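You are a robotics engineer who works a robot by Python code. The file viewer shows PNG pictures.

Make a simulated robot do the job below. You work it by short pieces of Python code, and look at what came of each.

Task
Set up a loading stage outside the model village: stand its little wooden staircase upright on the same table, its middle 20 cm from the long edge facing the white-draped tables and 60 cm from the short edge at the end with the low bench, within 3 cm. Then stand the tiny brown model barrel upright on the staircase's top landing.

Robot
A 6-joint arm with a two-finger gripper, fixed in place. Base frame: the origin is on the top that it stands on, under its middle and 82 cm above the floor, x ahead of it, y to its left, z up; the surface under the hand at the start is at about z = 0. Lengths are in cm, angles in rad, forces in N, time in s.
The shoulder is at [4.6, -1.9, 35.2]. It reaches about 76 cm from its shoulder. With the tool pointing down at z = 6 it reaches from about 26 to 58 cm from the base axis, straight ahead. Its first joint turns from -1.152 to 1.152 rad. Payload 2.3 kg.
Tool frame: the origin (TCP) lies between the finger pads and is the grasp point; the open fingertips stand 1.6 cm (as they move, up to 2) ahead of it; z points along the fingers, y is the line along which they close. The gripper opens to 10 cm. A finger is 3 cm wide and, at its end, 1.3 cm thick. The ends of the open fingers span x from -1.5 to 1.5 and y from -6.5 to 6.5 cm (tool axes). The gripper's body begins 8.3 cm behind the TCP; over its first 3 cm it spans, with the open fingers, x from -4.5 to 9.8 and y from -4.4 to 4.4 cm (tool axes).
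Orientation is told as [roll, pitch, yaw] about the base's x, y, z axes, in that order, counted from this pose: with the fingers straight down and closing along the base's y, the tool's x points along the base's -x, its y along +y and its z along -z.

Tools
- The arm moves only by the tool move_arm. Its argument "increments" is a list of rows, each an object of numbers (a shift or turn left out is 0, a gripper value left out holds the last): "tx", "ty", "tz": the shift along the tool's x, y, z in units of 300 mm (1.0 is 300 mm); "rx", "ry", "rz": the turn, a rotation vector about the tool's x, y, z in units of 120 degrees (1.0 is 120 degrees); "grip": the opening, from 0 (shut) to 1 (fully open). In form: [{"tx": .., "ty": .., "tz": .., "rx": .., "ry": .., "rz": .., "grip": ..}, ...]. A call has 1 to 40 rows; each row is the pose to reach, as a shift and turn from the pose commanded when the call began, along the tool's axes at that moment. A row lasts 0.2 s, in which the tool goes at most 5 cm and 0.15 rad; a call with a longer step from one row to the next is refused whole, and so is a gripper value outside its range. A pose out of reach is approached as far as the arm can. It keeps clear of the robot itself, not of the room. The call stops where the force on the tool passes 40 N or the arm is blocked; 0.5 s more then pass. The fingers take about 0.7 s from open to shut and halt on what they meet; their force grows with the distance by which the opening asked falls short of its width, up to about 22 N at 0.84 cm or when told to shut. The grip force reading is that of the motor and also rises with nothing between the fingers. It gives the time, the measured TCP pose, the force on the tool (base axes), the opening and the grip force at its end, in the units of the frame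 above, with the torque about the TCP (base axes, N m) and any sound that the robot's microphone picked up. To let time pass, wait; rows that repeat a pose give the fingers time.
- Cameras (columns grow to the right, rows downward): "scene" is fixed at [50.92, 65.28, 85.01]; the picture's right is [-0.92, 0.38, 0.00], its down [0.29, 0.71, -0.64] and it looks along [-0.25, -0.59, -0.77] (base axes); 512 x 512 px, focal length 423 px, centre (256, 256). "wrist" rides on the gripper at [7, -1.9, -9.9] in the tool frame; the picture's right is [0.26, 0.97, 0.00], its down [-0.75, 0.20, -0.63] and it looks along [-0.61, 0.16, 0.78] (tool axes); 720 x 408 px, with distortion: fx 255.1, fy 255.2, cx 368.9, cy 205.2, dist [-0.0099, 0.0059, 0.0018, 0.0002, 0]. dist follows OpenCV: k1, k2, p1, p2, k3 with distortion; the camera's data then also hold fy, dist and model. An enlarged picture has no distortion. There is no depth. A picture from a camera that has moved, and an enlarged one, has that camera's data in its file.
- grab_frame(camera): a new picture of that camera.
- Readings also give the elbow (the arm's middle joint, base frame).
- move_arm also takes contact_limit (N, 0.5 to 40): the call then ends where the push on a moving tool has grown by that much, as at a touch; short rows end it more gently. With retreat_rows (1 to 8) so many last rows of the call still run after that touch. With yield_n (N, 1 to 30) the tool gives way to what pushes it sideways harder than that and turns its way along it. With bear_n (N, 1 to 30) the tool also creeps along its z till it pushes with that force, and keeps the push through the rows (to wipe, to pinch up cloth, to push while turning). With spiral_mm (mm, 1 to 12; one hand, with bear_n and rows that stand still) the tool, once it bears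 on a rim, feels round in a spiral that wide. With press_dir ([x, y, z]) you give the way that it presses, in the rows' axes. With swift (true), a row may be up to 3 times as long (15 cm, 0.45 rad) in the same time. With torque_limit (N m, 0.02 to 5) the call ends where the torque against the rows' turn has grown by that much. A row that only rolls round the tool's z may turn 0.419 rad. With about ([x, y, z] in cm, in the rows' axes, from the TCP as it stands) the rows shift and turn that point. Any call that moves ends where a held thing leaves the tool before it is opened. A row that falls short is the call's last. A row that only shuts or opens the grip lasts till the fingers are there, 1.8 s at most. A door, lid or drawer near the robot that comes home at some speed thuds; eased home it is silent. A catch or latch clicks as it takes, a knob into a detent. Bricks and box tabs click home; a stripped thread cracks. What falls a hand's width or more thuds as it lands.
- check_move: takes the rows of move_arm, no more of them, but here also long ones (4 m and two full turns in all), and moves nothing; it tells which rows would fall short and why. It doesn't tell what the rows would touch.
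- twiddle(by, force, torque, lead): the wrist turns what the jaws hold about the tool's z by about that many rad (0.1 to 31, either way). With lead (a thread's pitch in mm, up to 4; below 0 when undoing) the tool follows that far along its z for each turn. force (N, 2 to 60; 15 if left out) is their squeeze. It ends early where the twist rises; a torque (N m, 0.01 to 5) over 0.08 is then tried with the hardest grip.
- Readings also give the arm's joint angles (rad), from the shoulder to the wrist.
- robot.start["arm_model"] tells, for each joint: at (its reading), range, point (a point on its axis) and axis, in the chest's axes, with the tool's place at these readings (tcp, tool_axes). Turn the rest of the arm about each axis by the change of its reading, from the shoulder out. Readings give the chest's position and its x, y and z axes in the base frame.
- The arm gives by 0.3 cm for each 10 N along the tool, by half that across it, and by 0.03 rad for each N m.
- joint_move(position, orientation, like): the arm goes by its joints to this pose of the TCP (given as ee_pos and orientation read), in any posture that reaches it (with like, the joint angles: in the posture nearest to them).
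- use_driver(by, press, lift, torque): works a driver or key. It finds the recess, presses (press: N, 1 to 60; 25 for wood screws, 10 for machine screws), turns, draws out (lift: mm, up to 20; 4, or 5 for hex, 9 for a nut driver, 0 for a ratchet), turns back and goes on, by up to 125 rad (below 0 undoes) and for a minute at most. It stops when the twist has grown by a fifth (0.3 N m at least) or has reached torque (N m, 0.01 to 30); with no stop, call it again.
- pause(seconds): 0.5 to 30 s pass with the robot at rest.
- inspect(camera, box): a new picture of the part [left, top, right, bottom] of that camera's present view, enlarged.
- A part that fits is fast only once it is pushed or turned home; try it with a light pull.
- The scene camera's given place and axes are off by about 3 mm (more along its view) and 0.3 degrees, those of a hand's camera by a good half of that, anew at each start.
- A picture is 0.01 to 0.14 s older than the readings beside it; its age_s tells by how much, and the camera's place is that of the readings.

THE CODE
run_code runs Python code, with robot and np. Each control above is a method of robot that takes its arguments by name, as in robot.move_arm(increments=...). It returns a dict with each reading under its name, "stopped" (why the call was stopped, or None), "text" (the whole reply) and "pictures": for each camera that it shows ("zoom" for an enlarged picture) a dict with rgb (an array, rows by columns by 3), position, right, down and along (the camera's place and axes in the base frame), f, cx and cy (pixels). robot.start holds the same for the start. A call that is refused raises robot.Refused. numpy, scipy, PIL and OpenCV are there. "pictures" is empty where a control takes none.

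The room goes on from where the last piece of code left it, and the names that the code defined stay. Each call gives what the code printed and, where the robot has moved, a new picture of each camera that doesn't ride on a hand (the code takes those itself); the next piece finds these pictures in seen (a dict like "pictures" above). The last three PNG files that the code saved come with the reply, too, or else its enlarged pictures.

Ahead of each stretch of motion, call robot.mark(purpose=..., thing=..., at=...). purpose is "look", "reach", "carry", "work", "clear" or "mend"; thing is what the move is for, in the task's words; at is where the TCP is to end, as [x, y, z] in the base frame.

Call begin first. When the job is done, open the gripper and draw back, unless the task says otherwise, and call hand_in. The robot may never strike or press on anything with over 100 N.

Request:
begin()

```text
The code runs in /workdir/runs/start0.
clock: 0.0
ee_pos: [33.12, -13.71, 22.21]
orientation: [0.0, 0.0, -0.002]
contact_force: [0.6, -0.3, 0.1]
ft_torque: [0.03, 0.02, -0.01]
finger_gap: 10.01
gripper_force: 0.1
joint angles: [0.391, 0.41, 0.0, 2.094, 0.0, 0.637, -0.391]
elbow: [18.06, -7.17, 61.34]
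chest position: [0.05, -0.11, 35.23]
chest axes: [[1.0, 0.0, 0.0], [0.0, 1.0, 0.0], [0.0, 0.0, 1.0]]
at 0 s; pictures: scene
```

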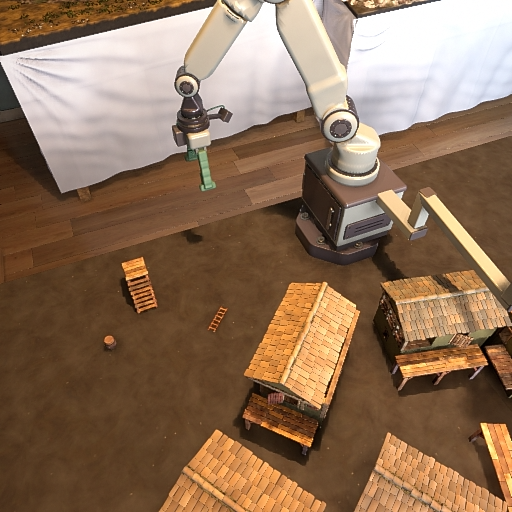

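```python
import numpy as np, cv2
from PIL import Image
print(robot.start.keys())
print(robot.start['arm_model'])
for k,v in robot.start['pictures'].items():
    print(k,{a:b for a,b in v.items() if a!='rgb'})
w=robot.grab_frame(camera='wrist')
print(w['text'])
print({a:b for a,b in w['pictures']['wrist'].items() if a!='rgb'})
Image.fromarray(w['pictures']['wrist']['rgb']).save('w0.png')
z=robot.inspect(camera='scene',box=[90,245,200,355])
print(z['text'])
Image.fromarray(z['pictures']['zoom']['rgb']).save('z0.png')
s=robot.grab_frame(camera='scene')
Image.fromarray(s['pictures']['scene']['rgb']).resize((1280,1280),Image.LANCZOS).save('s0.png')
```

```text
dict_keys(['stopped', 'text', 'clock', 'ee_pos', 'orientation', 'contact_force', 'ft_torque', 'finger_gap', 'gripper_force', 'joint angles', 'elbow', 'chest position', 'chest axes', 'pictures', 'arm_model'])
{'at': [0.39113, 0.40963, 0.0, 2.09492, -0.00017, 0.63722, -0.39095], 'range': [[-1.11701, 1.11701], [-1.46608, 2.05949], [0.0, 0.0], [0.03491, 2.56563], [-2.86234, 2.86234], [-2.00713, 2.00713], [-3.00197, 3.00197]], 'point': [[0.0, 0.0, -11.2], [4.62, -1.91, 0.0], [7.9, -3.26, 8.17], [17.77, -7.32, 26.21], [23.98, -9.89, 21.51], [33.07, -13.63, 8.23], [33.07, -13.63, 1.93]], 'axis': [[0.0, 0.0, -1.0], [0.3812, 0.9245, 0.0], [0.0, 0.0, 0.0], [0.3812, 0.9245, 0.0], [0.55, -0.2268, -0.8038], [0.3811, 0.9245, -0.0001], [-0.0001, 0.0, -1.0]], 'slides': [False, False, False, False, False, False, False], 'tcp': [33.07, -13.63, -13.07], 'tool_axes': [[-1.0, -0.0001, 0.0001], [-0.0001, 1.0, 0.0], [-0.0001, 0.0, -1.0]]}
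scene {'position': array([50.92, 65.28, 85.01]), 'right': array([-0.9232,  0.3844,  0.    ]), 'down': array([ 0.2944,  0.707 , -0.643 ]), 'along': array([-0.2471, -0.5936, -0.7659]), 'f': 423.4, 'cx': 256.0, 'cy': 256.0, 'age_s': 0.034}
wrist {'position': array([ 26.09, -15.57,  31.98]), 'right': array([-2.585e-01,  9.661e-01,  2.000e-04]), 'down': array([0.7518, 0.201 , 0.628 ]), 'along': array([ 0.6066,  0.1625, -0.7782]), 'f': 255.1, 'cx': 368.9, 'cy': 205.2, 'fy': 255.2, 'dist': array([-0.0099,  0.0059,  0.0018,  0.0002,  0.    ]), 'model': 'radial', 'age_s': 0.015}
taken
{'position': array([ 26.09, -15.57,  31.98]), 'right': array([-2.585e-01,  9.661e-01,  2.000e-04]), 'down': array([0.7518, 0.201 , 0.628 ]), 'along': array([ 0.6066,  0.1625, -0.7782]), 'f': 255.1, 'cx': 368.9, 'cy': 205.2, 'fy': 255.2, 'dist': array([-0.0099,  0.0059,  0.0018,  0.0002,  0.    ]), 'model': 'radial', 'age_s': 0.015}
4.65 times; it has an f, cx and cy of its own
at 0 s; pictures: w0.png, z0.png, s0.png
```

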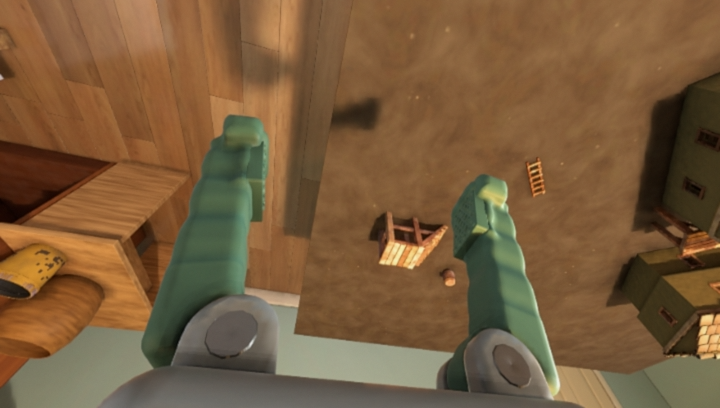

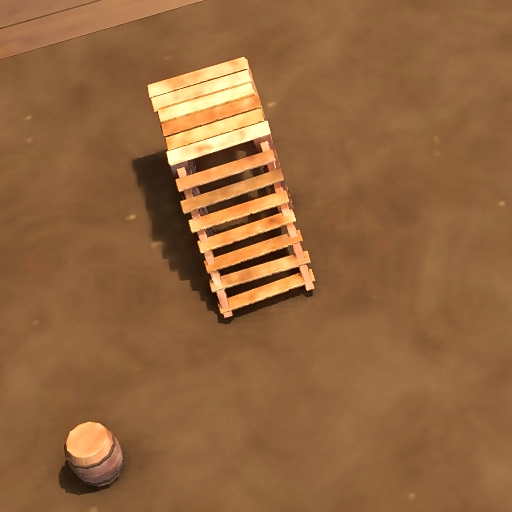

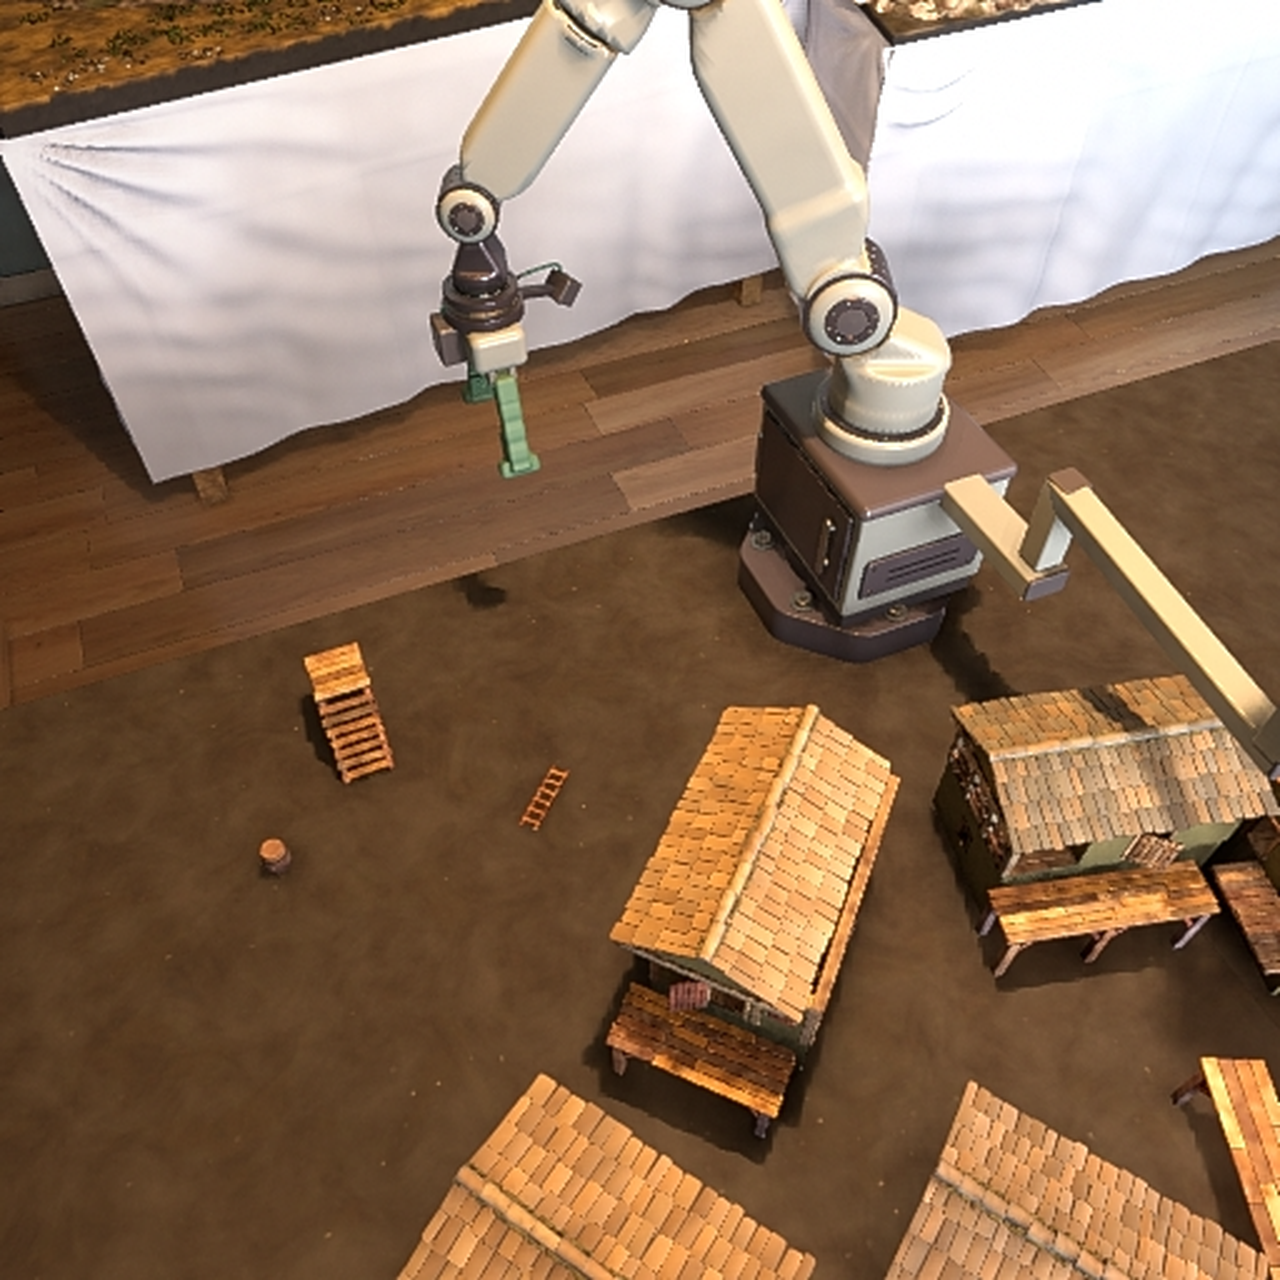

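```python
W0=w['pictures']['wrist']; S0=s['pictures']['scene']
def ray(c,u,v):
    if 'dist' in c and c.get('dist') is not None:
        K=np.array([[c['f'],0,c['cx']],[0,c.get('fy',c['f']),c['cy']],[0,0,1]])
        p=cv2.undistortPoints(np.array([[[u,v]]],float),K,np.array(c['dist']))[0,0]
    else:
        p=((u-c['cx'])/c['f'],(v-c['cy'])/c['f'])
    d=np.array(c['along'])+p[0]*np.array(c['right'])+p[1]*np.array(c['down'])
    return np.array(c['position']),d/np.linalg.norm(d)
def hit(c,u,v,z=0):
    o,d=ray(c,u,v); return o+d*(z-o[2])/d[2]
def proj(c,P):
    q=np.array(P,float)-c['position']; x=q@c['right']/(q@c['along']); y=q@c['down']/(q@c['along'])
    if c.get('dist') is not None:
        k1,k2,p1,p2,k3=c['dist']; r2=x*x+y*y; g=1+k1*r2+k2*r2*r2
        x,y=x*g+2*p1*x*y+p2*(r2+2*x*x), y*g+p1*(r2+2*y*y)+2*p2*x*y
    return np.array([c['cx']+c['f']*x,c['cy']+c.get('fy',c['f'])*y])
def tri(*obs):
    A=np.zeros((3,3));b=np.zeros(3)
    for c,u,v in obs:
        o,d=ray(c,u,v); M=np.eye(3)-np.outer(d,d); A+=M;b+=M@o
    P=np.linalg.solve(A,b)
    return P,[np.round(proj(c,P)-[u,v],1) for c,u,v in obs]
np.set_printoptions(precision=2,suppress=True)
for p in [(352,0),(330,130),(310,240),(295,334),(450,351),(600,369)]: print(p,hit(W0,*p))
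for p in [(0,284),(150,242),(290,201),(400,168),(511,137)]: print(p,hit(S0,*p))
def zoom(cam,box,name):
    r=robot.inspect(camera=cam,box=box); c=r['pictures']['zoom']; Image.fromarray(c['rgb']).save(name); return c
Za=zoom('wrist',[0,100,300,400],'za.png')
Zb=zoom('wrist',[360,190,480,310],'zb.png')
Zc=zoom('wrist',[500,220,720,408],'zc.png')
```

```text
(352, 0) [ 26.44 -17.19   0.  ]
(330, 130) [ 40.16 -17.05   0.  ]
(310, 240) [ 61.58 -17.11   0.  ]
(295, 334) [ 99.63 -16.7    0.  ]
(450, 351) [98.8 29.  -0. ]
(600, 369) [98.66 83.63  0.  ]
(0, 284) [ 85.68 -16.66   0.  ]
(150, 242) [ 47.99 -16.14   0.  ]
(290, 201) [  6.14 -16.27   0.  ]
(400, 168) [-32.75 -16.71   0.  ]
(511, 137) [-77.77 -16.19   0.  ]
at 0 s; pictures: za.png, zb.png, zc.png
```

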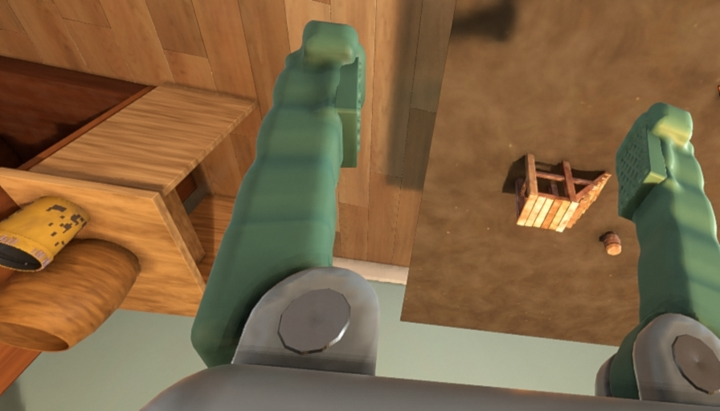

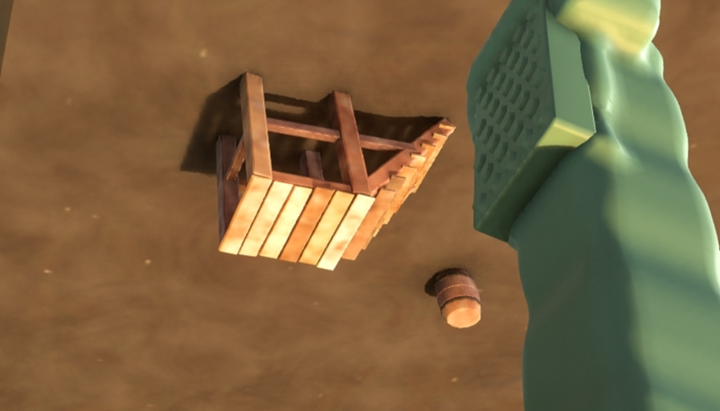

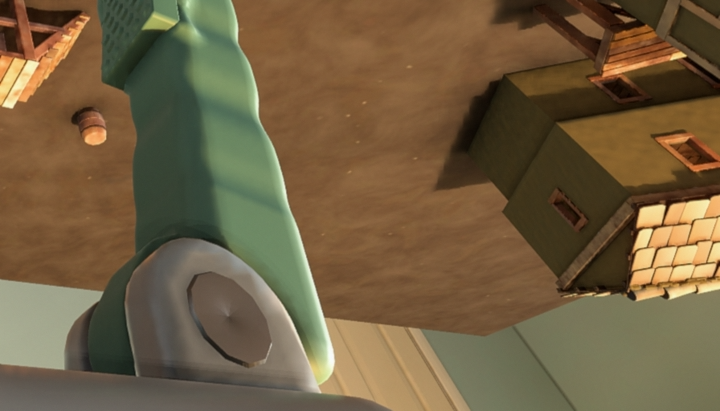

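```python
Z0=z['pictures']['zoom']
Zs=zoom('scene',[105,250,175,320],'zs.png')
Zw=zoom('wrist',[370,200,470,290],'zw.png')
Zk=zoom('wrist',[260,290,380,360],'zk.png')
for n,c in (('Zs',Zs),('Zw',Zw),('Zk',Zk)): print(n,c['rgb'].shape,{a:b for a,b in c.items() if a!='rgb'})
print('ladder',hit(S0,222,306),hit(S0,228,308),hit(S0,208,330),hit(S0,214,332))
print('ladder w',hit(W0,526,161),hit(W0,540,157),hit(W0,532,197),hit(W0,546,194))
```

```text
Zs (512, 512, 3) {'position': array([50.92, 65.28, 85.01]), 'right': array([-0.92,  0.38,  0.  ]), 'down': array([ 0.29,  0.71, -0.64]), 'along': array([-0.25, -0.59, -0.77]), 'f': 3096.9, 'cx': 1104.5, 'cy': 43.9, 'age_s': 0.034}
Zw (411, 720, 3) {'position': array([ 26.09, -15.57,  31.98]), 'right': array([-0.26,  0.97,  0.  ]), 'down': array([0.75, 0.2 , 0.63]), 'along': array([ 0.61,  0.16, -0.78]), 'f': 1166.5, 'cx': 126.1, 'cy': 23.9, 'age_s': 0.015}
Zk (411, 720, 3) {'position': array([ 26.09, -15.57,  31.98]), 'right': array([-0.26,  0.97,  0.  ]), 'down': array([0.75, 0.2 , 0.63]), 'along': array([ 0.61,  0.16, -0.78]), 'f': 1498.8, 'cx': 647.8, 'cy': -497.8, 'age_s': 0.015}
ladder [36.96 10.65  0.  ] [35.84 11.73  0.  ] [42.11 15.57  0.  ] [41.02 16.59  0.  ]
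ladder w [37.46 10.53  0.  ] [36.4  12.02  0.  ] [42.75 15.47  0.  ] [41.67 17.2   0.  ]
at 0 s; pictures: zs.png, zw.png, zk.png
```

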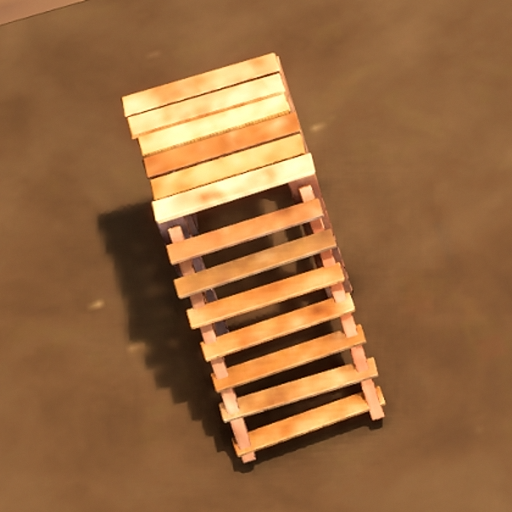

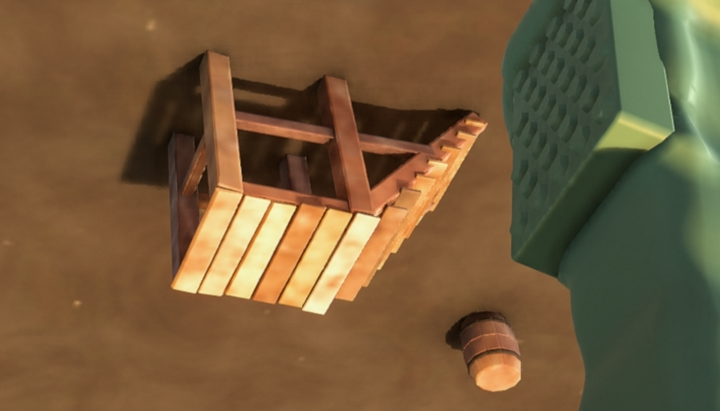

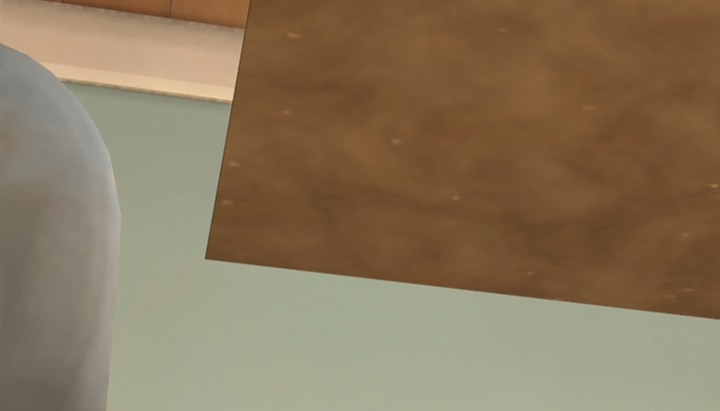

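```python
pts={'back lo':((276,54),(218,188)),'back hi':((122,97),(172,288)),'front lo':((315,172),(380,217)),'front hi':((157,222),(325,315)),'foot lo':((379,420),(482,117))}
for k,(a,b) in pts.items(): print(k,*tri((Zs,*a),(Zw,*b)))
print('barrel top',*tri((Z0,89,443),(Zw,497,372)))
print('feet',hit(Zs,379,420),hit(Zs,249,463),hit(Zw,208,51),hit(Zw,227,55),hit(Zw,326,75),hit(Zw,347,79),hit(Zw,473,112),hit(Zw,173,133),hit(Zw,194,136))
print('corner',hit(Zk,205.5,259),hit(Zk,719,319),hit(Zk,249,0))
Zbs=zoom('scene',[95,328,125,358],'zbs.png')
Zbw=zoom('wrist',[430,262,470,294],'zbw.png')
```

```text
back lo [51.17 -5.71  6.71] [array([-6.5, -3.2]), array([ 5.2, -5.3])]
back hi [56.18 -5.76  6.8 ] [array([-5.8, -3.4]), array([ 4.3, -4.6])]
front lo [51.11 -0.32  6.74] [array([-6.2, -2.5]), array([ 4.5, -4.6])]
front hi [56.17 -0.24  6.82] [array([-6.7, -3.3]), array([ 4.5, -4.8])]
foot lo [51.55  5.11  0.23] [array([-5.1, -1.3]), array([ 3.2, -3.1])]
barrel top [63.25 10.94  2.45] [array([-4.4, -1.7]), array([ 3.5, -3.6])]
feet [51.42  5.07  0.  ] [55.68  5.07  0.  ] [51.47 -5.73  0.  ] [51.47 -5.01  0.  ] [51.45 -1.22  0.  ] [51.43 -0.4   0.  ] [51.76  4.78  0.  ] [55.72 -5.78  0.  ] [55.66 -4.96  0.  ]
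corner [ 99.77 -17.03   0.  ] [99.74  7.75  0.  ] [ 78.02 -17.13   0.  ]
at 0 s; pictures: zbs.png, zbw.png
```

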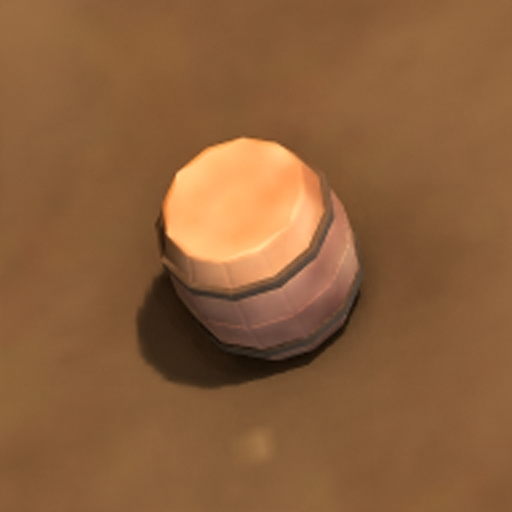

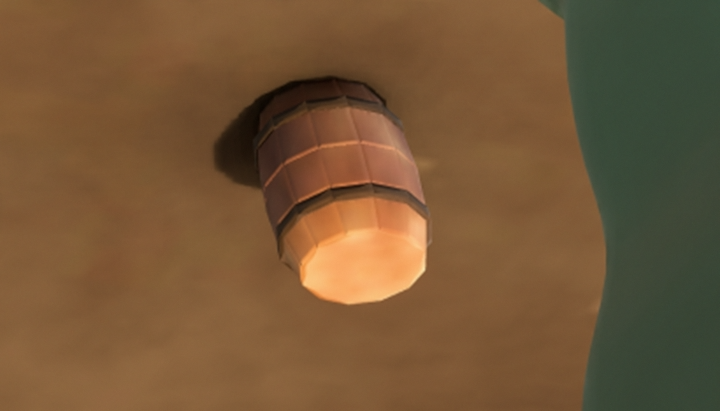

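```python
from scipy.spatial.transform import Rotation as Ro, Slerp
R0=np.diag([-1.,1,-1])
def RM(r,p,y): return Ro.from_euler('xyz',[r,p,y]).as_matrix()@R0
st={'p':np.array(robot.start['ee_pos'],float),'R':RM(*robot.start['orientation']),'g':10.0}
def row(p,R,g,base=None):
    b=base or st
    t=b['R'].T@(np.array(p,float)-b['p'])/30
    rv=Ro.from_matrix(b['R'].T@R).as_rotvec()/np.radians(120)
    return dict(tx=float(t[0]),ty=float(t[1]),tz=float(t[2]),rx=float(rv[0]),ry=float(rv[1]),rz=float(rv[2]),grip=float(np.clip(g/10,0,1)))
def bez(P,t):
    P=[np.array(q,float) for q in P]
    while len(P)>1: P=[(1-t)*a+t*b for a,b in zip(P[:-1],P[1:])]
    return P[0]
def path(ctrl,R=None,g=None,n=10,rot=(0,1),gr=(0,1)):
    R=st['R'] if R is None else R; g=st['g'] if g is None else g
    sl=Slerp([0,1],Ro.from_matrix([st['R'],R])); out=[]
    ease=lambda u: 0.35*u+0.65*(3*u*u-2*u**3)
    for i in range(1,n+1):
        u=i/n; f=lambda a: float(np.clip((u-a[0])/(a[1]-a[0]),0,1))
        out.append((bez([st['p']]+list(ctrl),ease(u)),sl(min(1,ease(f(rot)))).as_matrix(),st['g']+(g-st['g'])*f(gr)))
    return out
def steps(ps):
    q=[(st['p'],st['R'],0)]+ps
    return max(np.linalg.norm(a[0]-b[0]) for a,b in zip(q,q[1:])),max(Ro.from_matrix(a[1].T@b[1]).magnitude() for a,b in zip(q,q[1:]))
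def go(ps,**k):
    r=robot.move_arm(increments=[row(*q) for q in ps],**k)
    if r['stopped']: st.update(p=np.array(r['ee_pos'],float),R=RM(*r['orientation']),g=ps[-1][2])
    else: st.update(p=np.array(ps[-1][0],float),R=ps[-1][1],g=ps[-1][2])
    print(r['text']); return r
def chk(ps): print(robot.check_move(increments=[row(*q) for q in ps])['text'])
Rs=RM(0,0,np.pi/2)
chk([([53.65,-1.8,12],Rs,8),([53.65,-1.8,5.6],Rs,8),([39.6,1.6,9],Rs,8),([39.6,1.6,5.6],Rs,8),([39.6,1.6,13],Rs,8)])
for th in (15,18,20,22,25):
    Rb=RM(0,-np.radians(th),np.arctan2(10.9,63.25))
    print(th); chk([([61,10.5,8],Rb,5),([63,10.9,2.6],Rb,5),([39.6,0.4,12],Rb,5),([39.6,0.4,9.3],Rb,5)])
Zf=zoom('wrist',[440,160,540,270],'zf.png')
Zg=zoom('wrist',[190,105,300,235],'zg.png')
```

```text
every row is in reach
15
would fall short: row 2 (row 2: the arm is stretched; short by 0.7 cm and 0.0 rad; another posture of the arm reaches the last pose)
18
would fall short: row 3, 4 (row 3: the arm can't take that pose from this posture; short by 7.7 cm and 0.0 rad; another posture of the arm reaches the last pose)
20
would fall short: row 3, 4 (row 3: the arm can't take that pose from this posture; short by 11.0 cm and 0.0 rad; another posture of the arm reaches the last pose)
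22
would fall short: row 3, 4 (row 3: the arm can't take that pose from this posture; short by 13.4 cm and 0.0 rad; another posture of the arm reaches the last pose)
25
would fall short: row 3, 4 (row 3: the arm can't take that pose from this posture; short by 16.8 cm and 0.0 rad; another posture of the arm reaches the last pose)
at 0 s; pictures: scene, zf.png, zg.png
```

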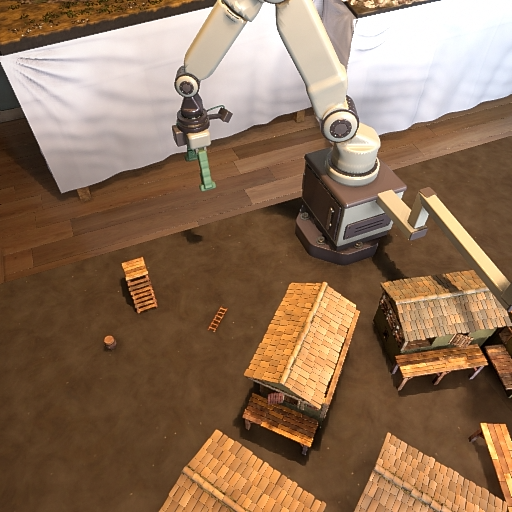

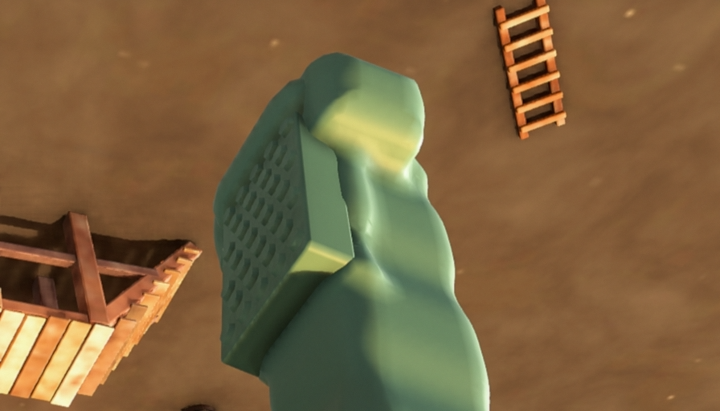

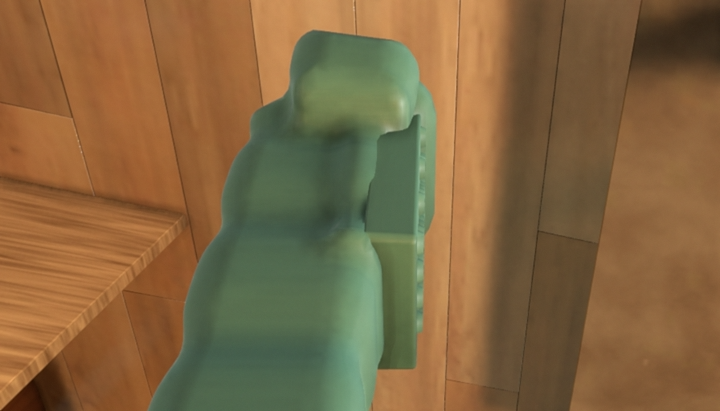

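```python
AM=robot.start['arm_model']; CH=np.array(robot.start['chest position'])
def fk(q):
    R=np.eye(3); t=np.zeros(3)
    for i in range(7):
        a=np.array(AM['axis'][i]); 
        if np.linalg.norm(a)<0.5: continue
        Ri=Ro.from_rotvec(a/np.linalg.norm(a)*(q[i]-AM['at'][i])).as_matrix(); p=np.array(AM['point'][i])
        t=t+R@(p-Ri@p); R=R@Ri
    return R@np.array(AM['tcp'])+t+CH, R@np.array(AM['tool_axes']).T
from scipy.optimize import least_squares
def ik(p,R,q0):
    f=lambda q:np.r_[fk(q)[0]-p,20*Ro.from_matrix(fk(q)[1].T@R).as_rotvec(),0.01*(q-q0)]
    r=least_squares(f,q0); return r.x,np.linalg.norm(r.fun[:6])
def rad(p,th): return RM(0,-np.radians(th),np.arctan2(p[1],p[0]))
for L in ([39.6,0.4],[42.3,3.1]):
  for th in (20,24):
    wp=[[61,10.5,8],[63,10.9,2.6],[62,10.7,9]]+[list(np.array([62,10.7,9])*(1-u)+u*np.array(L+[12])) for u in np.linspace(0.1,1,10)]+[L+[9.3],L+[16]]
    print(L,th); chk([(p,rad(p,th),5) for p in wp])
    q=np.array(AM['at'])
    for p in wp[:3]+wp[-6:]:
        q,e=ik(np.array(p),rad(p,th),q); print('  ',np.array(p),q,round(e,2))
Rm=RM(0,0,-np.pi/2)
chk([([53.65,-1.8,12],Rm,8),([53.65,-1.8,5.6],Rm,8),([41.1,3.1,9],RM(0,0,0),8),([41.1,3.1,5.6],RM(0,0,0),8)])
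```

```text
[39.6, 0.4] 20
every row is in reach
   [61.  10.5  8. ] [-0.17  1.27 -0.    0.99 -0.    0.53  0.  ] 0.0
   [63.  10.9  2.6] [-0.17  1.54 -0.    0.6  -0.    0.65  0.  ] 0.0
   [62.  10.7  9. ] [-0.17  1.29 -0.    0.9  -0.    0.61  0.  ] 0.0
   [46.32  3.49 11.1 ] [-0.08  0.83 -0.    1.98  0.05 -0.02 -0.05] 0.0
   [44.08  2.46 11.4 ] [-0.06  0.79 -0.    2.09  0.01 -0.09 -0.01] 0.0
   [41.84  1.43 11.7 ] [-0.04  0.76  0.    2.19  0.01 -0.15 -0.  ] 0.0
   [39.6  0.4 12. ] [-0.01  0.72  0.    2.29  0.01 -0.22 -0.  ] 0.0
   [39.6  0.4  9.3] [-0.01  0.82  0.    2.27  0.   -0.3  -0.  ] 0.0
   [39.6  0.4 16. ] [-0.01  0.57  0.    2.3   0.01 -0.08 -0.01] 0.0
[39.6, 0.4] 24
every row is in reach
   [61.  10.5  8. ] [-0.17  1.24  0.    1.1  -0.    0.38  0.  ] 0.0
   [63.  10.9  2.6] [-0.17  1.48  0.    0.78 -0.    0.46  0.  ] 0.0
   [62.  10.7  9. ] [-0.17  1.25  0.    1.03 -0.    0.45  0.  ] 0.0
   [46.32  3.49 11.1 ] [-0.08  0.83 -0.    2.04  0.01 -0.15 -0.01] 0.0
   [44.08  2.46 11.4 ] [-0.06  0.8  -0.    2.15  0.01 -0.22 -0.  ] 0.0
   [41.84  1.43 11.7 ] [-0.04  0.76 -0.    2.25  0.   -0.29 -0.  ] 0.0
   [39.6  0.4 12. ] [-0.01  0.73 -0.    2.35  0.   -0.36 -0.  ] 0.0
   [39.6  0.4  9.3] [-0.01  0.84 -0.    2.33  0.   -0.44  0.  ] 0.0
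   [39.6  0.4 16. ] [-0.01  0.58 -0.    2.36  0.01 -0.21 -0.  ] 0.0
[42.3, 3.1] 20
every row is in reach
   [61.  10.5  8. ] [-0.17  1.27 -0.    0.99 -0.    0.53  0.  ] 0.0
   [63.  10.9  2.6] [-0.17  1.54 -0.    0.6  -0.    0.65  0.  ] 0.0
   [62.  10.7  9. ] [-0.17  1.29 -0.    0.9  -0.    0.61  0.  ] 0.0
   [48.21  5.38 11.1 ] [-0.11  0.87 -0.    1.88 -0.02  0.05  0.02] 0.0
   [46.24  4.62 11.4 ] [-0.1   0.83 -0.    1.98  0.1  -0.01 -0.1 ] 0.0
   [44.27  3.86 11.7 ] [-0.09  0.79 -0.    2.07  0.02 -0.07 -0.01] 0.0
   [42.3  3.1 12. ] [-0.08  0.75  0.    2.17  0.01 -0.13 -0.01] 0.0
   [42.3  3.1  9.3] [-0.08  0.85  0.    2.15  0.01 -0.2  -0.  ] 0.0
   [42.3  3.1 16. ] [-0.08  0.62 -0.    2.17 -0.61  0.    0.61] 0.01
[42.3, 3.1] 24
every row is in reach
   [61.  10.5  8. ] [-0.17  1.24  0.    1.1  -0.    0.38  0.  ] 0.0
   [63.  10.9  2.6] [-0.17  1.48  0.    0.78 -0.    0.46  0.  ] 0.0
   [62.  10.7  9. ] [-0.17  1.25  0.    1.03 -0.    0.45  0.  ] 0.0
   [48.21  5.38 11.1 ] [-0.11  0.86 -0.    1.94  0.01 -0.08 -0.01] 0.0
   [46.24  4.62 11.4 ] [-0.1   0.82 -0.    2.04  0.01 -0.14 -0.01] 0.0
   [44.27  3.86 11.7 ] [-0.09  0.79 -0.    2.13  0.01 -0.2  -0.  ] 0.0
   [42.3  3.1 12. ] [-0.08  0.76 -0.    2.23  0.01 -0.26 -0.  ] 0.0
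   [42.3  3.1  9.3] [-0.08  0.85 -0.    2.2   0.   -0.34 -0.  ] 0.0
   [42.3  3.1 16. ] [-0.08  0.61 -0.    2.24  0.01 -0.13 -0.01] 0.0
every row is in reach
at 0 s; pictures: scene
```

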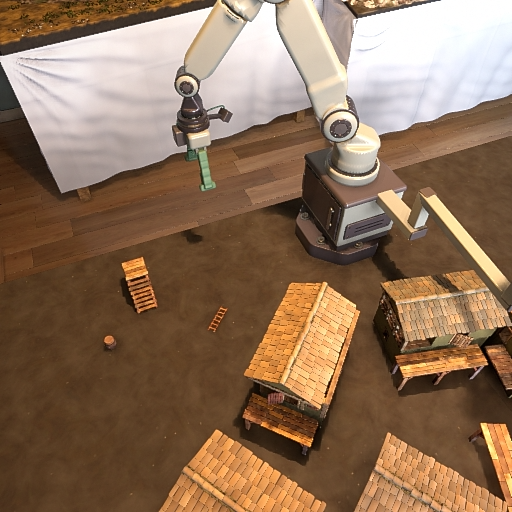

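```python
st['R']=RM(0,0,0)
robot.mark(purpose='reach',thing='little wooden staircase',at=[53.6,-2.0,5.6])
ps=path([[45,-7,21],[53.6,-2.0,17],[53.6,-2.0,11.5]],Rs,8,n=15,rot=(0,1),gr=(0,0.6))
print(steps(ps)); r=go(ps)
W1=robot.grab_frame(camera='wrist')['pictures']['wrist']; Image.fromarray(W1['rgb']).save('w1.png')
Z1=zoom('wrist',[270,60,510,240],'z1.png')
```

```text
(np.float64(2.7453820346443263), 0.13860241366504283)
clock: 3.4
ee_pos: [53.33, -1.74, 11.32]
orientation: [0.002, 0.002, 1.573]
contact_force: [-0.5, -0.9, 0.1]
ft_torque: [0.0, -0.01, -0.02]
finger_gap: 8.0
gripper_force: 0.1
joint angles: [0.033, 1.119, 0.0, 1.126, -0.002, 0.899, -1.606]
elbow: [32.71, -1.22, 45.76]
joints allow a turn about the tool's z of: [4.538, -1.396]
chest position: [0.05, -0.11, 35.23]
chest axes: [[1.0, 0.0, 0.0], [0.0, 1.0, 0.0], [0.0, 0.0, 1.0]]
at 4 s; pictures: scene, w1.png, z1.png
```

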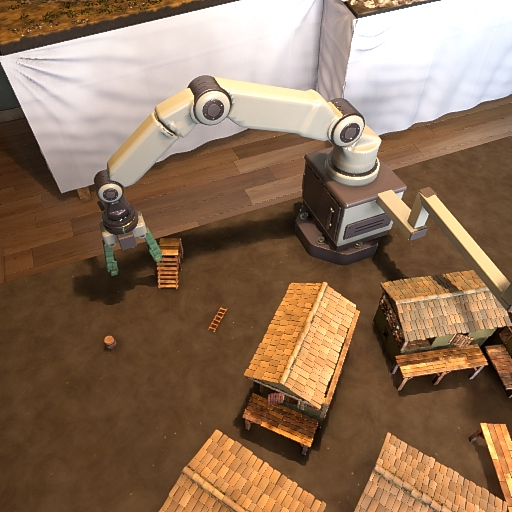

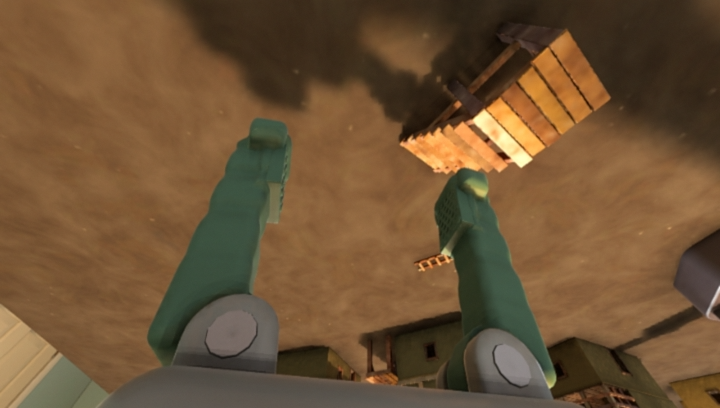

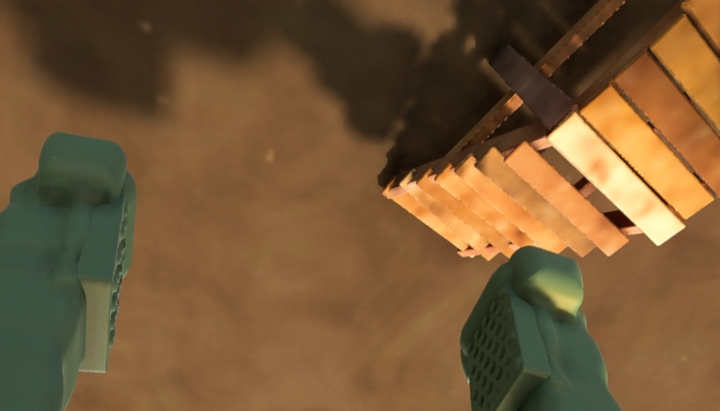

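```python
Zs1=zoom('scene',[130,225,210,305],'zs1.png')
Zw1=zoom('wrist',[380,10,640,190],'zw1.png')
g=robot.grab_frame(camera='wrist'); W1b=g['pictures']['wrist']; Image.fromarray(W1b['rgb']).save('w1b.png')
print(W1['position'],W1b['position'],np.abs(W1['rgb'].astype(float)-W1b['rgb']).mean())
print(fk(r['joint angles'])[0])
print(g)
```

```text
[55.25 -8.79 21.38] [55.25 -8.79 21.38] 3.1633828068264345
[53.44 -1.9  11.43]
{'stopped': None, 'text': 'taken', 'taken': '', 'pictures': {'wrist': {'position': array([55.25, -8.79, 21.38]), 'right': array([-0.97, -0.26,  0.  ]), 'down': array([-0.2 ,  0.75,  0.63]), 'along': array([-0.17,  0.61, -0.78]), 'f': 255.1, 'cx': 368.9, 'cy': 205.2, 'fy': 255.2, 'dist': array([-0.01,  0.01,  0.  ,  0.  ,  0.  ]), 'model': 'radial', 'age_s': 0.044, 'rgb': array([[[129,  90,  56],
        [128,  90,  55],
        [128,  90,  54],
        ...,
        [ 91,  66,  42],
        [ 91,  67,  43],
        [ 92,  67,  43]],

       [[129,  90,  56],
        [128,  90,  55],
        [128,  90,  55],
        ...,
        [ 92,  67,  43],
        [ 91,  67,  42],
        [ 91,  66,  42]],

       [[129,  91,  57],
        [128,  90,  54],
        [127,  89,  54],
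        ...,
        [ 90,  66,  42],
        [ 91,  67,  43],
        [ 90,  66,  42]],

       ...,

       [[171, 140,  97],
        [169, 138,  95],
        [170, 139,  95],
        ...,
        [115,  80,  38],
        [104,  70,  33],
        [101,  69,  35]],

       [[169, 140,  96],
        [170, 139,  96],
        [171, 139,  96],
        ...,
        [123,  85,  38],
        [119,  82,  37],
        [117,  81,  39]],

       [[171, 141,  98],
        [170, 139,  96],
        [171, 139,  96],
        ...,
        [129,  90,  39],
        [126,  87,  38],
        [125,  87,  40]]], shape=(408, 720, 3), dtype=uint8)}}}
at 4 s; pictures: zs1.png, zw1.png, w1b.png
```

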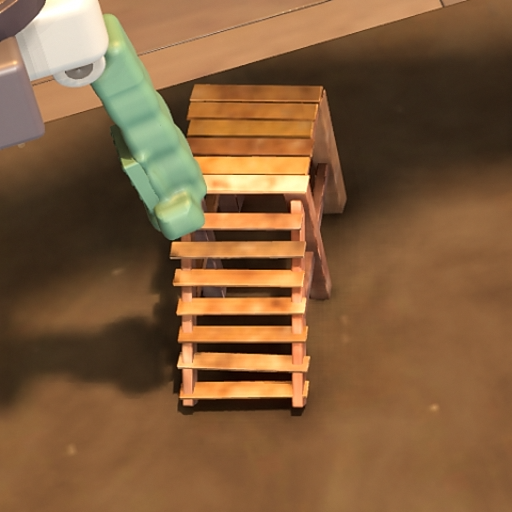

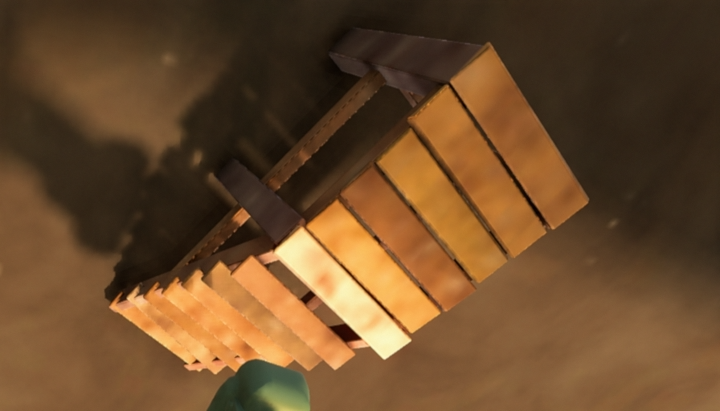

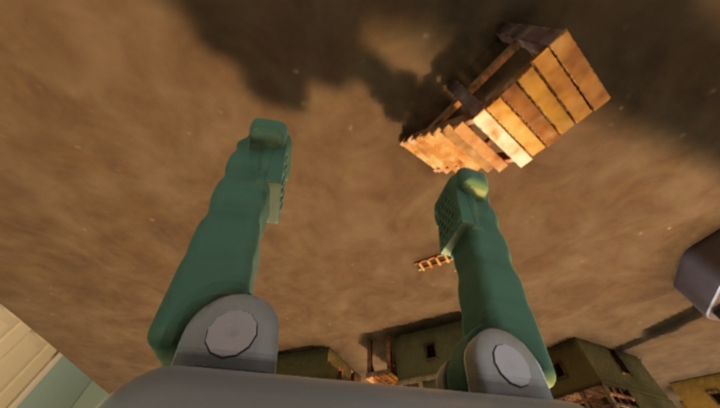

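```python
pts={'back lo':((322,86),(589,201)),'back hi':((194,85),(489,42)),'front lo':((308,191),(385,360))}
for k,(a,b) in pts.items(): print(k,*tri((Zs1,*a),(Zw1,*b)), hit(Zs1,*a,6.75),hit(Zw1,*b,6.75))
print('front hi',hit(Zw1,275,250,6.75))
print('feet scene',hit(Zs1,299,409),hit(Zs1,189,407),hit(Zs1,345,211),hit(Zs1,330,297))
print('feet wrist',hit(Zw1,353,27),hit(Zw1,330,52),hit(Zw1,235,158),hit(Zw1,216,174),hit(Zw1,108,301))
Zbs1=zoom('scene',[95,328,125,358],'zbs1.png')
print(np.abs(Zbs1['rgb'].astype(float)-Zbs['rgb']).mean())
print('ladder',hit(W1,416,263),hit(W1,419,272))
```

```text
back lo [40.91 -8.19  6.47] [array([-0.3,  0.4]), array([ 0.8, -0.1])] [40.94 -7.94  6.75] [41.19 -8.19  6.75]
back hi [ 45.55 -10.29   6.31] [array([-0.8,  1.3]), array([ 3. , -0.6])] [45.54 -9.92  6.75] [ 45.88 -10.22   6.75]
front lo [42.98 -3.01  6.59] [array([-1.6,  2.2]), array([3.7, 0.1])] [42.92 -2.95  6.75] [43.22 -3.05  6.75]
front hi [47.97 -5.13  6.75]
feet scene [45.57  1.66  0.  ] [49.45 -0.06  0.  ] [41.13 -7.22  0.  ] [42.94 -3.16  0.  ]
feet wrist [ 45.79 -10.13   0.  ] [46.1 -9.4  0. ] [47.53 -5.92  0.  ] [47.93 -5.29  0.  ] [49.97  0.11  0.  ]
1.4941520690917969
ladder [42.1  15.84  0.  ] [40.98 17.55  0.  ]
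at 4 s; pictures: zbs1.png
```

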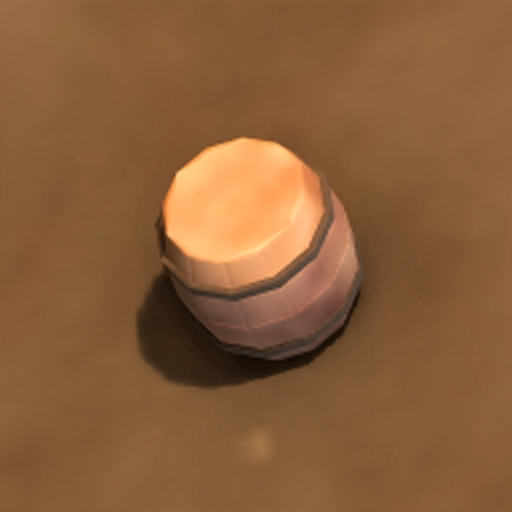

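```python
a=np.radians(-23); Rg=RM(0,0,np.pi/2+a)
robot.mark(purpose='reach',thing='little wooden staircase',at=[44.8,-5.7,5.6])
ps=path([[47,-4.8,12.3],[44.8,-5.7,12],[44.8,-5.7,10.5]],Rg,8,n=7)
print(steps(ps)); r=go(ps)
W2=robot.grab_frame(camera='wrist')['pictures']['wrist']; Image.fromarray(W2['rgb']).save('w2.png')
Z2=zoom('wrist',[250,30,500,220],'z2.png')
print(W2['position'])
```

```text
(np.float64(2.460886356846804), 0.07560379599455316)
clock: 5.4
ee_pos: [44.83, -5.7, 10.4]
orientation: [0.003, 0.001, 1.171]
contact_force: [-0.1, -0.1, 0.1]
ft_torque: [0.02, 0.0, -0.02]
finger_gap: 8.0
gripper_force: 0.1
joint angles: [0.126, 0.925, 0.0, 1.662, -0.002, 0.559, -1.293]
elbow: [30.2, -3.86, 50.97]
joints allow a turn about the tool's z of: [4.189, -1.745]
chest position: [0.05, -0.11, 35.23]
chest axes: [[1.0, 0.0, 0.0], [0.0, 1.0, 0.0], [0.0, 0.0, 1.0]]
[ 43.94 -12.81  20.38]
at 5 s; pictures: scene, w2.png, z2.png
```

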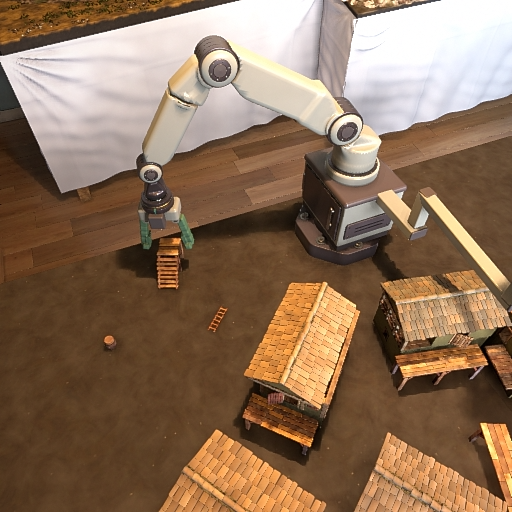

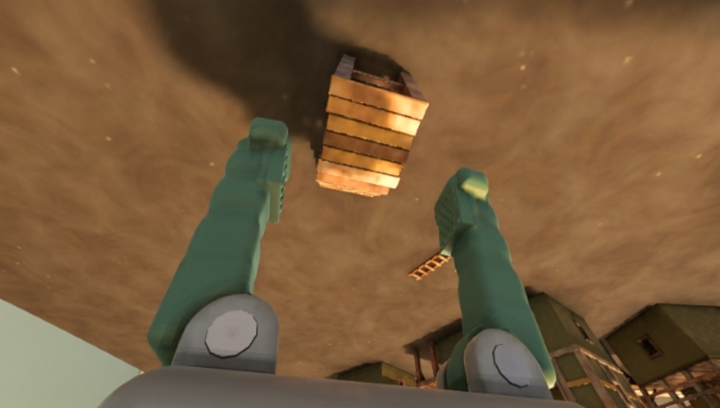

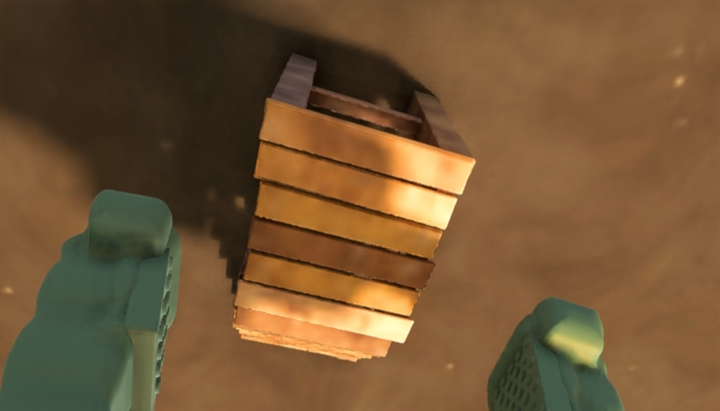

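```python
C=[]
for k,(a_,b_) in {'back lo':((589,201),(475,159)),'back hi':((489,42),(267,98)),'front lo':((385,360),(404,343)),'front hi':((275,250),(235,306))}.items():
    P,e=tri((Zw1,*a_),(Z2,*b_)); Q=hit(Z2,*b_,6.65); C.append(Q); print(k,P,e,Q,Rg.T@(Q-st['p']))
C=np.array(C); print(C.mean(0))
print('short edge',hit(W2,0,299),hit(W2,140,369))
Ze=zoom('wrist',[0,280,160,390],'ze.png')
```

```text
back lo [41.4  -8.25  6.93] [array([ 0.6, -2.4]), array([0.8, 2.2])] [41.37 -8.21  6.65] [3.65 2.18 3.85]
back hi [ 46.01 -10.24   6.92] [array([ 0.7, -2.4]), array([0.9, 1.9])] [ 46.07 -10.23   6.65] [ 3.68 -2.94  3.85]
front lo [43.48 -3.2   7.02] [array([-0. , -1.8]), array([0.7, 1.6])] [43.48 -3.    6.65] [-1.97  2.27  3.85]
front hi [48.12 -5.21  7.03] [array([ 0. , -0.5]), array([0.2, 0.4])] [48.24 -5.01  6.65] [-1.98 -2.9   3.85]
[44.79 -6.61  6.65]
short edge [100.36  12.79   0.  ] [99.93 40.31  0.  ]
at 5 s; pictures: ze.png
```

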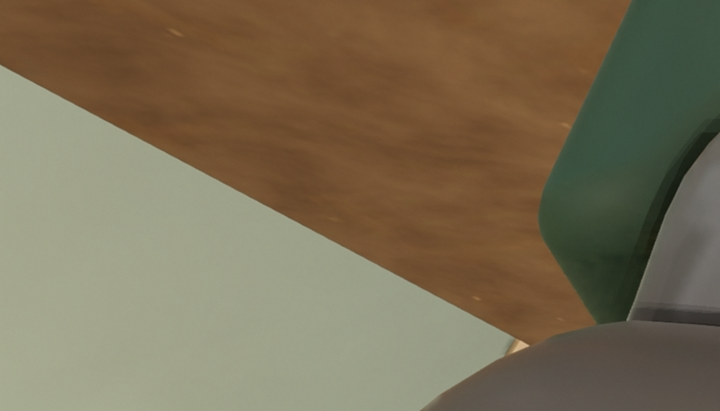

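```python
G=np.array([45.08,-5.8,5.9])
ps=path([[45.08,-5.8,8.5],G],Rg,7.2,n=5)
ps+=[(G,Rg,6.0),(G,Rg,5.0),(G,Rg,4.3),(G,Rg,4.3)]
r=go(ps)
W3=robot.grab_frame(camera='wrist')['pictures']['wrist']; Image.fromarray(W3['rgb']).save('w3.png')
Zs3=zoom('scene',[130,215,210,295],'zs3.png')
```

```text
clock: 8.0
ee_pos: [44.98, -5.63, 5.97]
orientation: [-0.003, 0.004, 1.17]
contact_force: [-0.1, 0.0, 0.1]
mean force: [0.07, -0.28, 0.07]
ft_torque: [-0.04, 0.01, -0.02]
finger_gap: 5.06
gripper_force: 13.5
joint angles: [0.122, 1.049, 0.0, 1.627, -0.007, 0.464, -1.286]
elbow: [31.53, -3.86, 47.93]
joints allow a turn about the tool's z of: [4.189, -1.745]
chest position: [0.05, -0.11, 35.23]
chest axes: [[1.0, 0.0, 0.0], [0.0, 1.0, 0.0], [0.0, 0.0, 1.0]]
at 8 s; pictures: scene, w3.png, zs3.png
```

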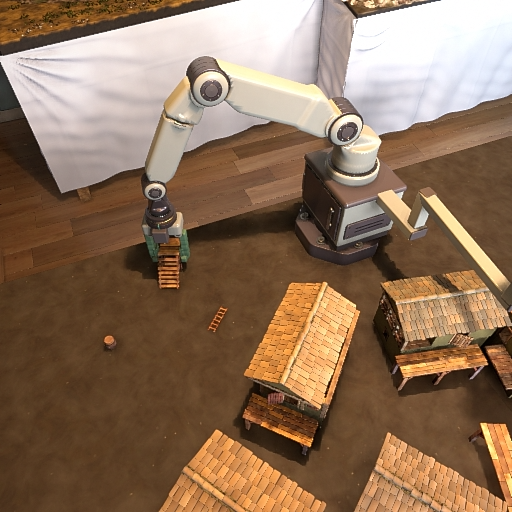

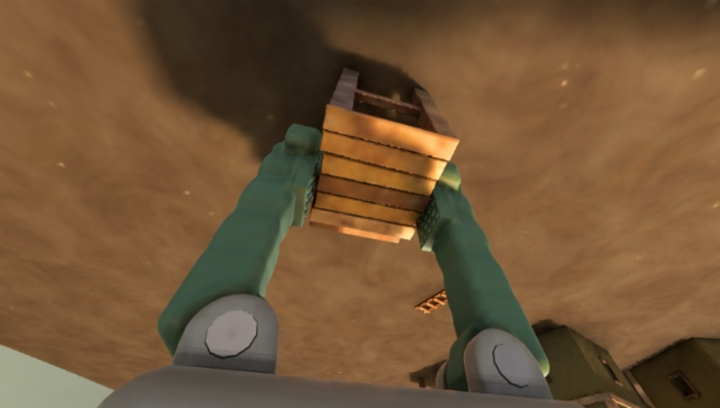

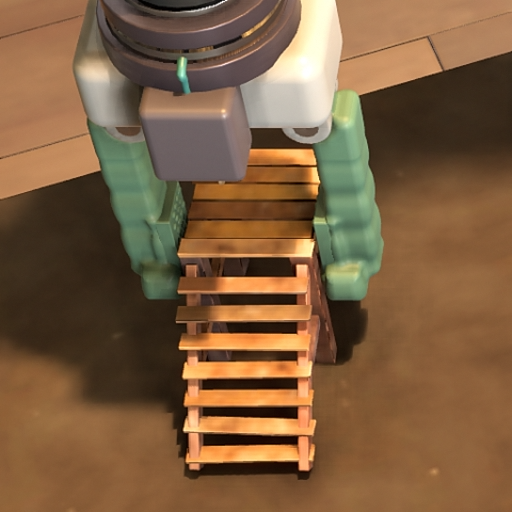

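```python
T=np.array([39.1,1.45,5.9])
robot.mark(purpose='carry',thing='little wooden staircase',at=list(map(float,T)))
ps=path([[45.08,-5.8,10.2],[39.1,1.45,10.6],[39.1,1.45,6.7]],Rg,4.3,n=10)
print(steps(ps)); r=go(ps)
W4=robot.grab_frame(camera='wrist')['pictures']['wrist']; Image.fromarray(W4['rgb']).save('w4.png')
Zs4=zoom('scene',[160,235,250,335],'zs4.png')
```

```text
(np.float64(1.836769921835024), 0.0)
clock: 10.4
ee_pos: [39.05, 1.69, 6.49]
orientation: [0.005, -0.004, 1.17]
contact_force: [0.0, 0.0, -0.3]
ft_torque: [0.02, 0.0, 0.04]
finger_gap: 5.06
gripper_force: 12.7
joint angles: [-0.038, 0.937, 0.0, 1.944, 0.021, 0.262, -1.152]
elbow: [30.43, 1.22, 50.98]
joints allow a turn about the tool's z of: [4.189, -1.92]
chest position: [0.05, -0.11, 35.23]
chest axes: [[1.0, 0.0, 0.0], [0.0, 1.0, 0.0], [0.0, 0.0, 1.0]]
at 10 s; pictures: scene, w4.png, zs4.png
```

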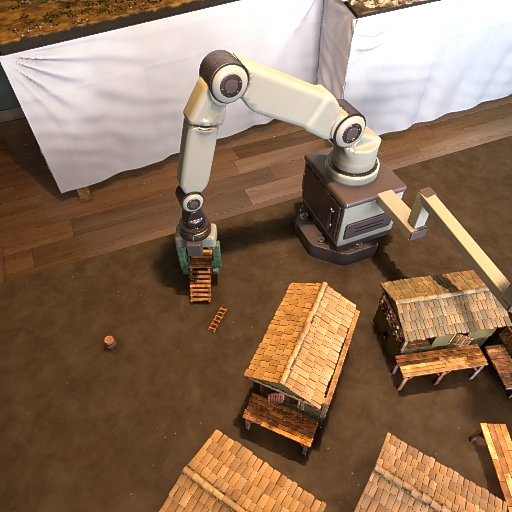

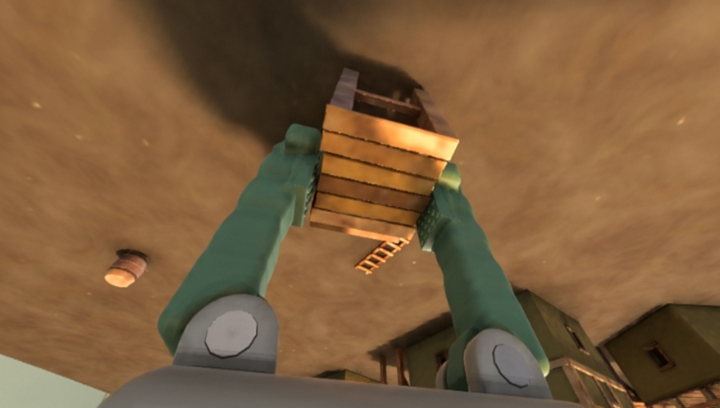

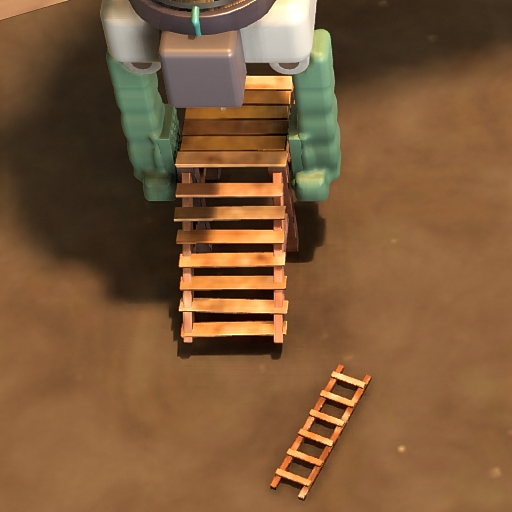

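```python
ps=[(np.array([39.1,1.45,zz]),Rg,4.3) for zz in (6.45,6.25,6.1,5.98,5.88,5.78)]
r=go(ps,contact_limit=2.5)
W5=robot.grab_frame(camera='wrist')['pictures']['wrist']; Image.fromarray(W5['rgb']).save('w5.png')
Zs5=zoom('scene',[160,235,250,335],'zs5.png')
Zb5=zoom('wrist',[90,235,170,300],'zb5.png')
```

```text
clock: 12.1
ee_pos: [39.17, 1.64, 5.89]
orientation: [0.005, -0.006, 1.17]
contact_force: [0.9, 0.8, 0.2]
ft_torque: [0.0, 0.0, 0.02]
finger_gap: 5.06
gripper_force: 13.3
joint angles: [-0.035, 0.958, 0.0, 1.941, 0.023, 0.244, -1.157]
elbow: [31.06, 1.5, 50.39]
joints allow a turn about the tool's z of: [4.189, -1.92]
chest position: [0.05, -0.11, 35.23]
chest axes: [[1.0, 0.0, 0.0], [0.0, 1.0, 0.0], [0.0, 0.0, 1.0]]
stopped in row 6: the force on the tool changed by as much as was asked; the commanded pose now lies on the row's line, as far along as the tool got
at 12 s; pictures: scene, w5.png, zs5.png, zb5.png
```

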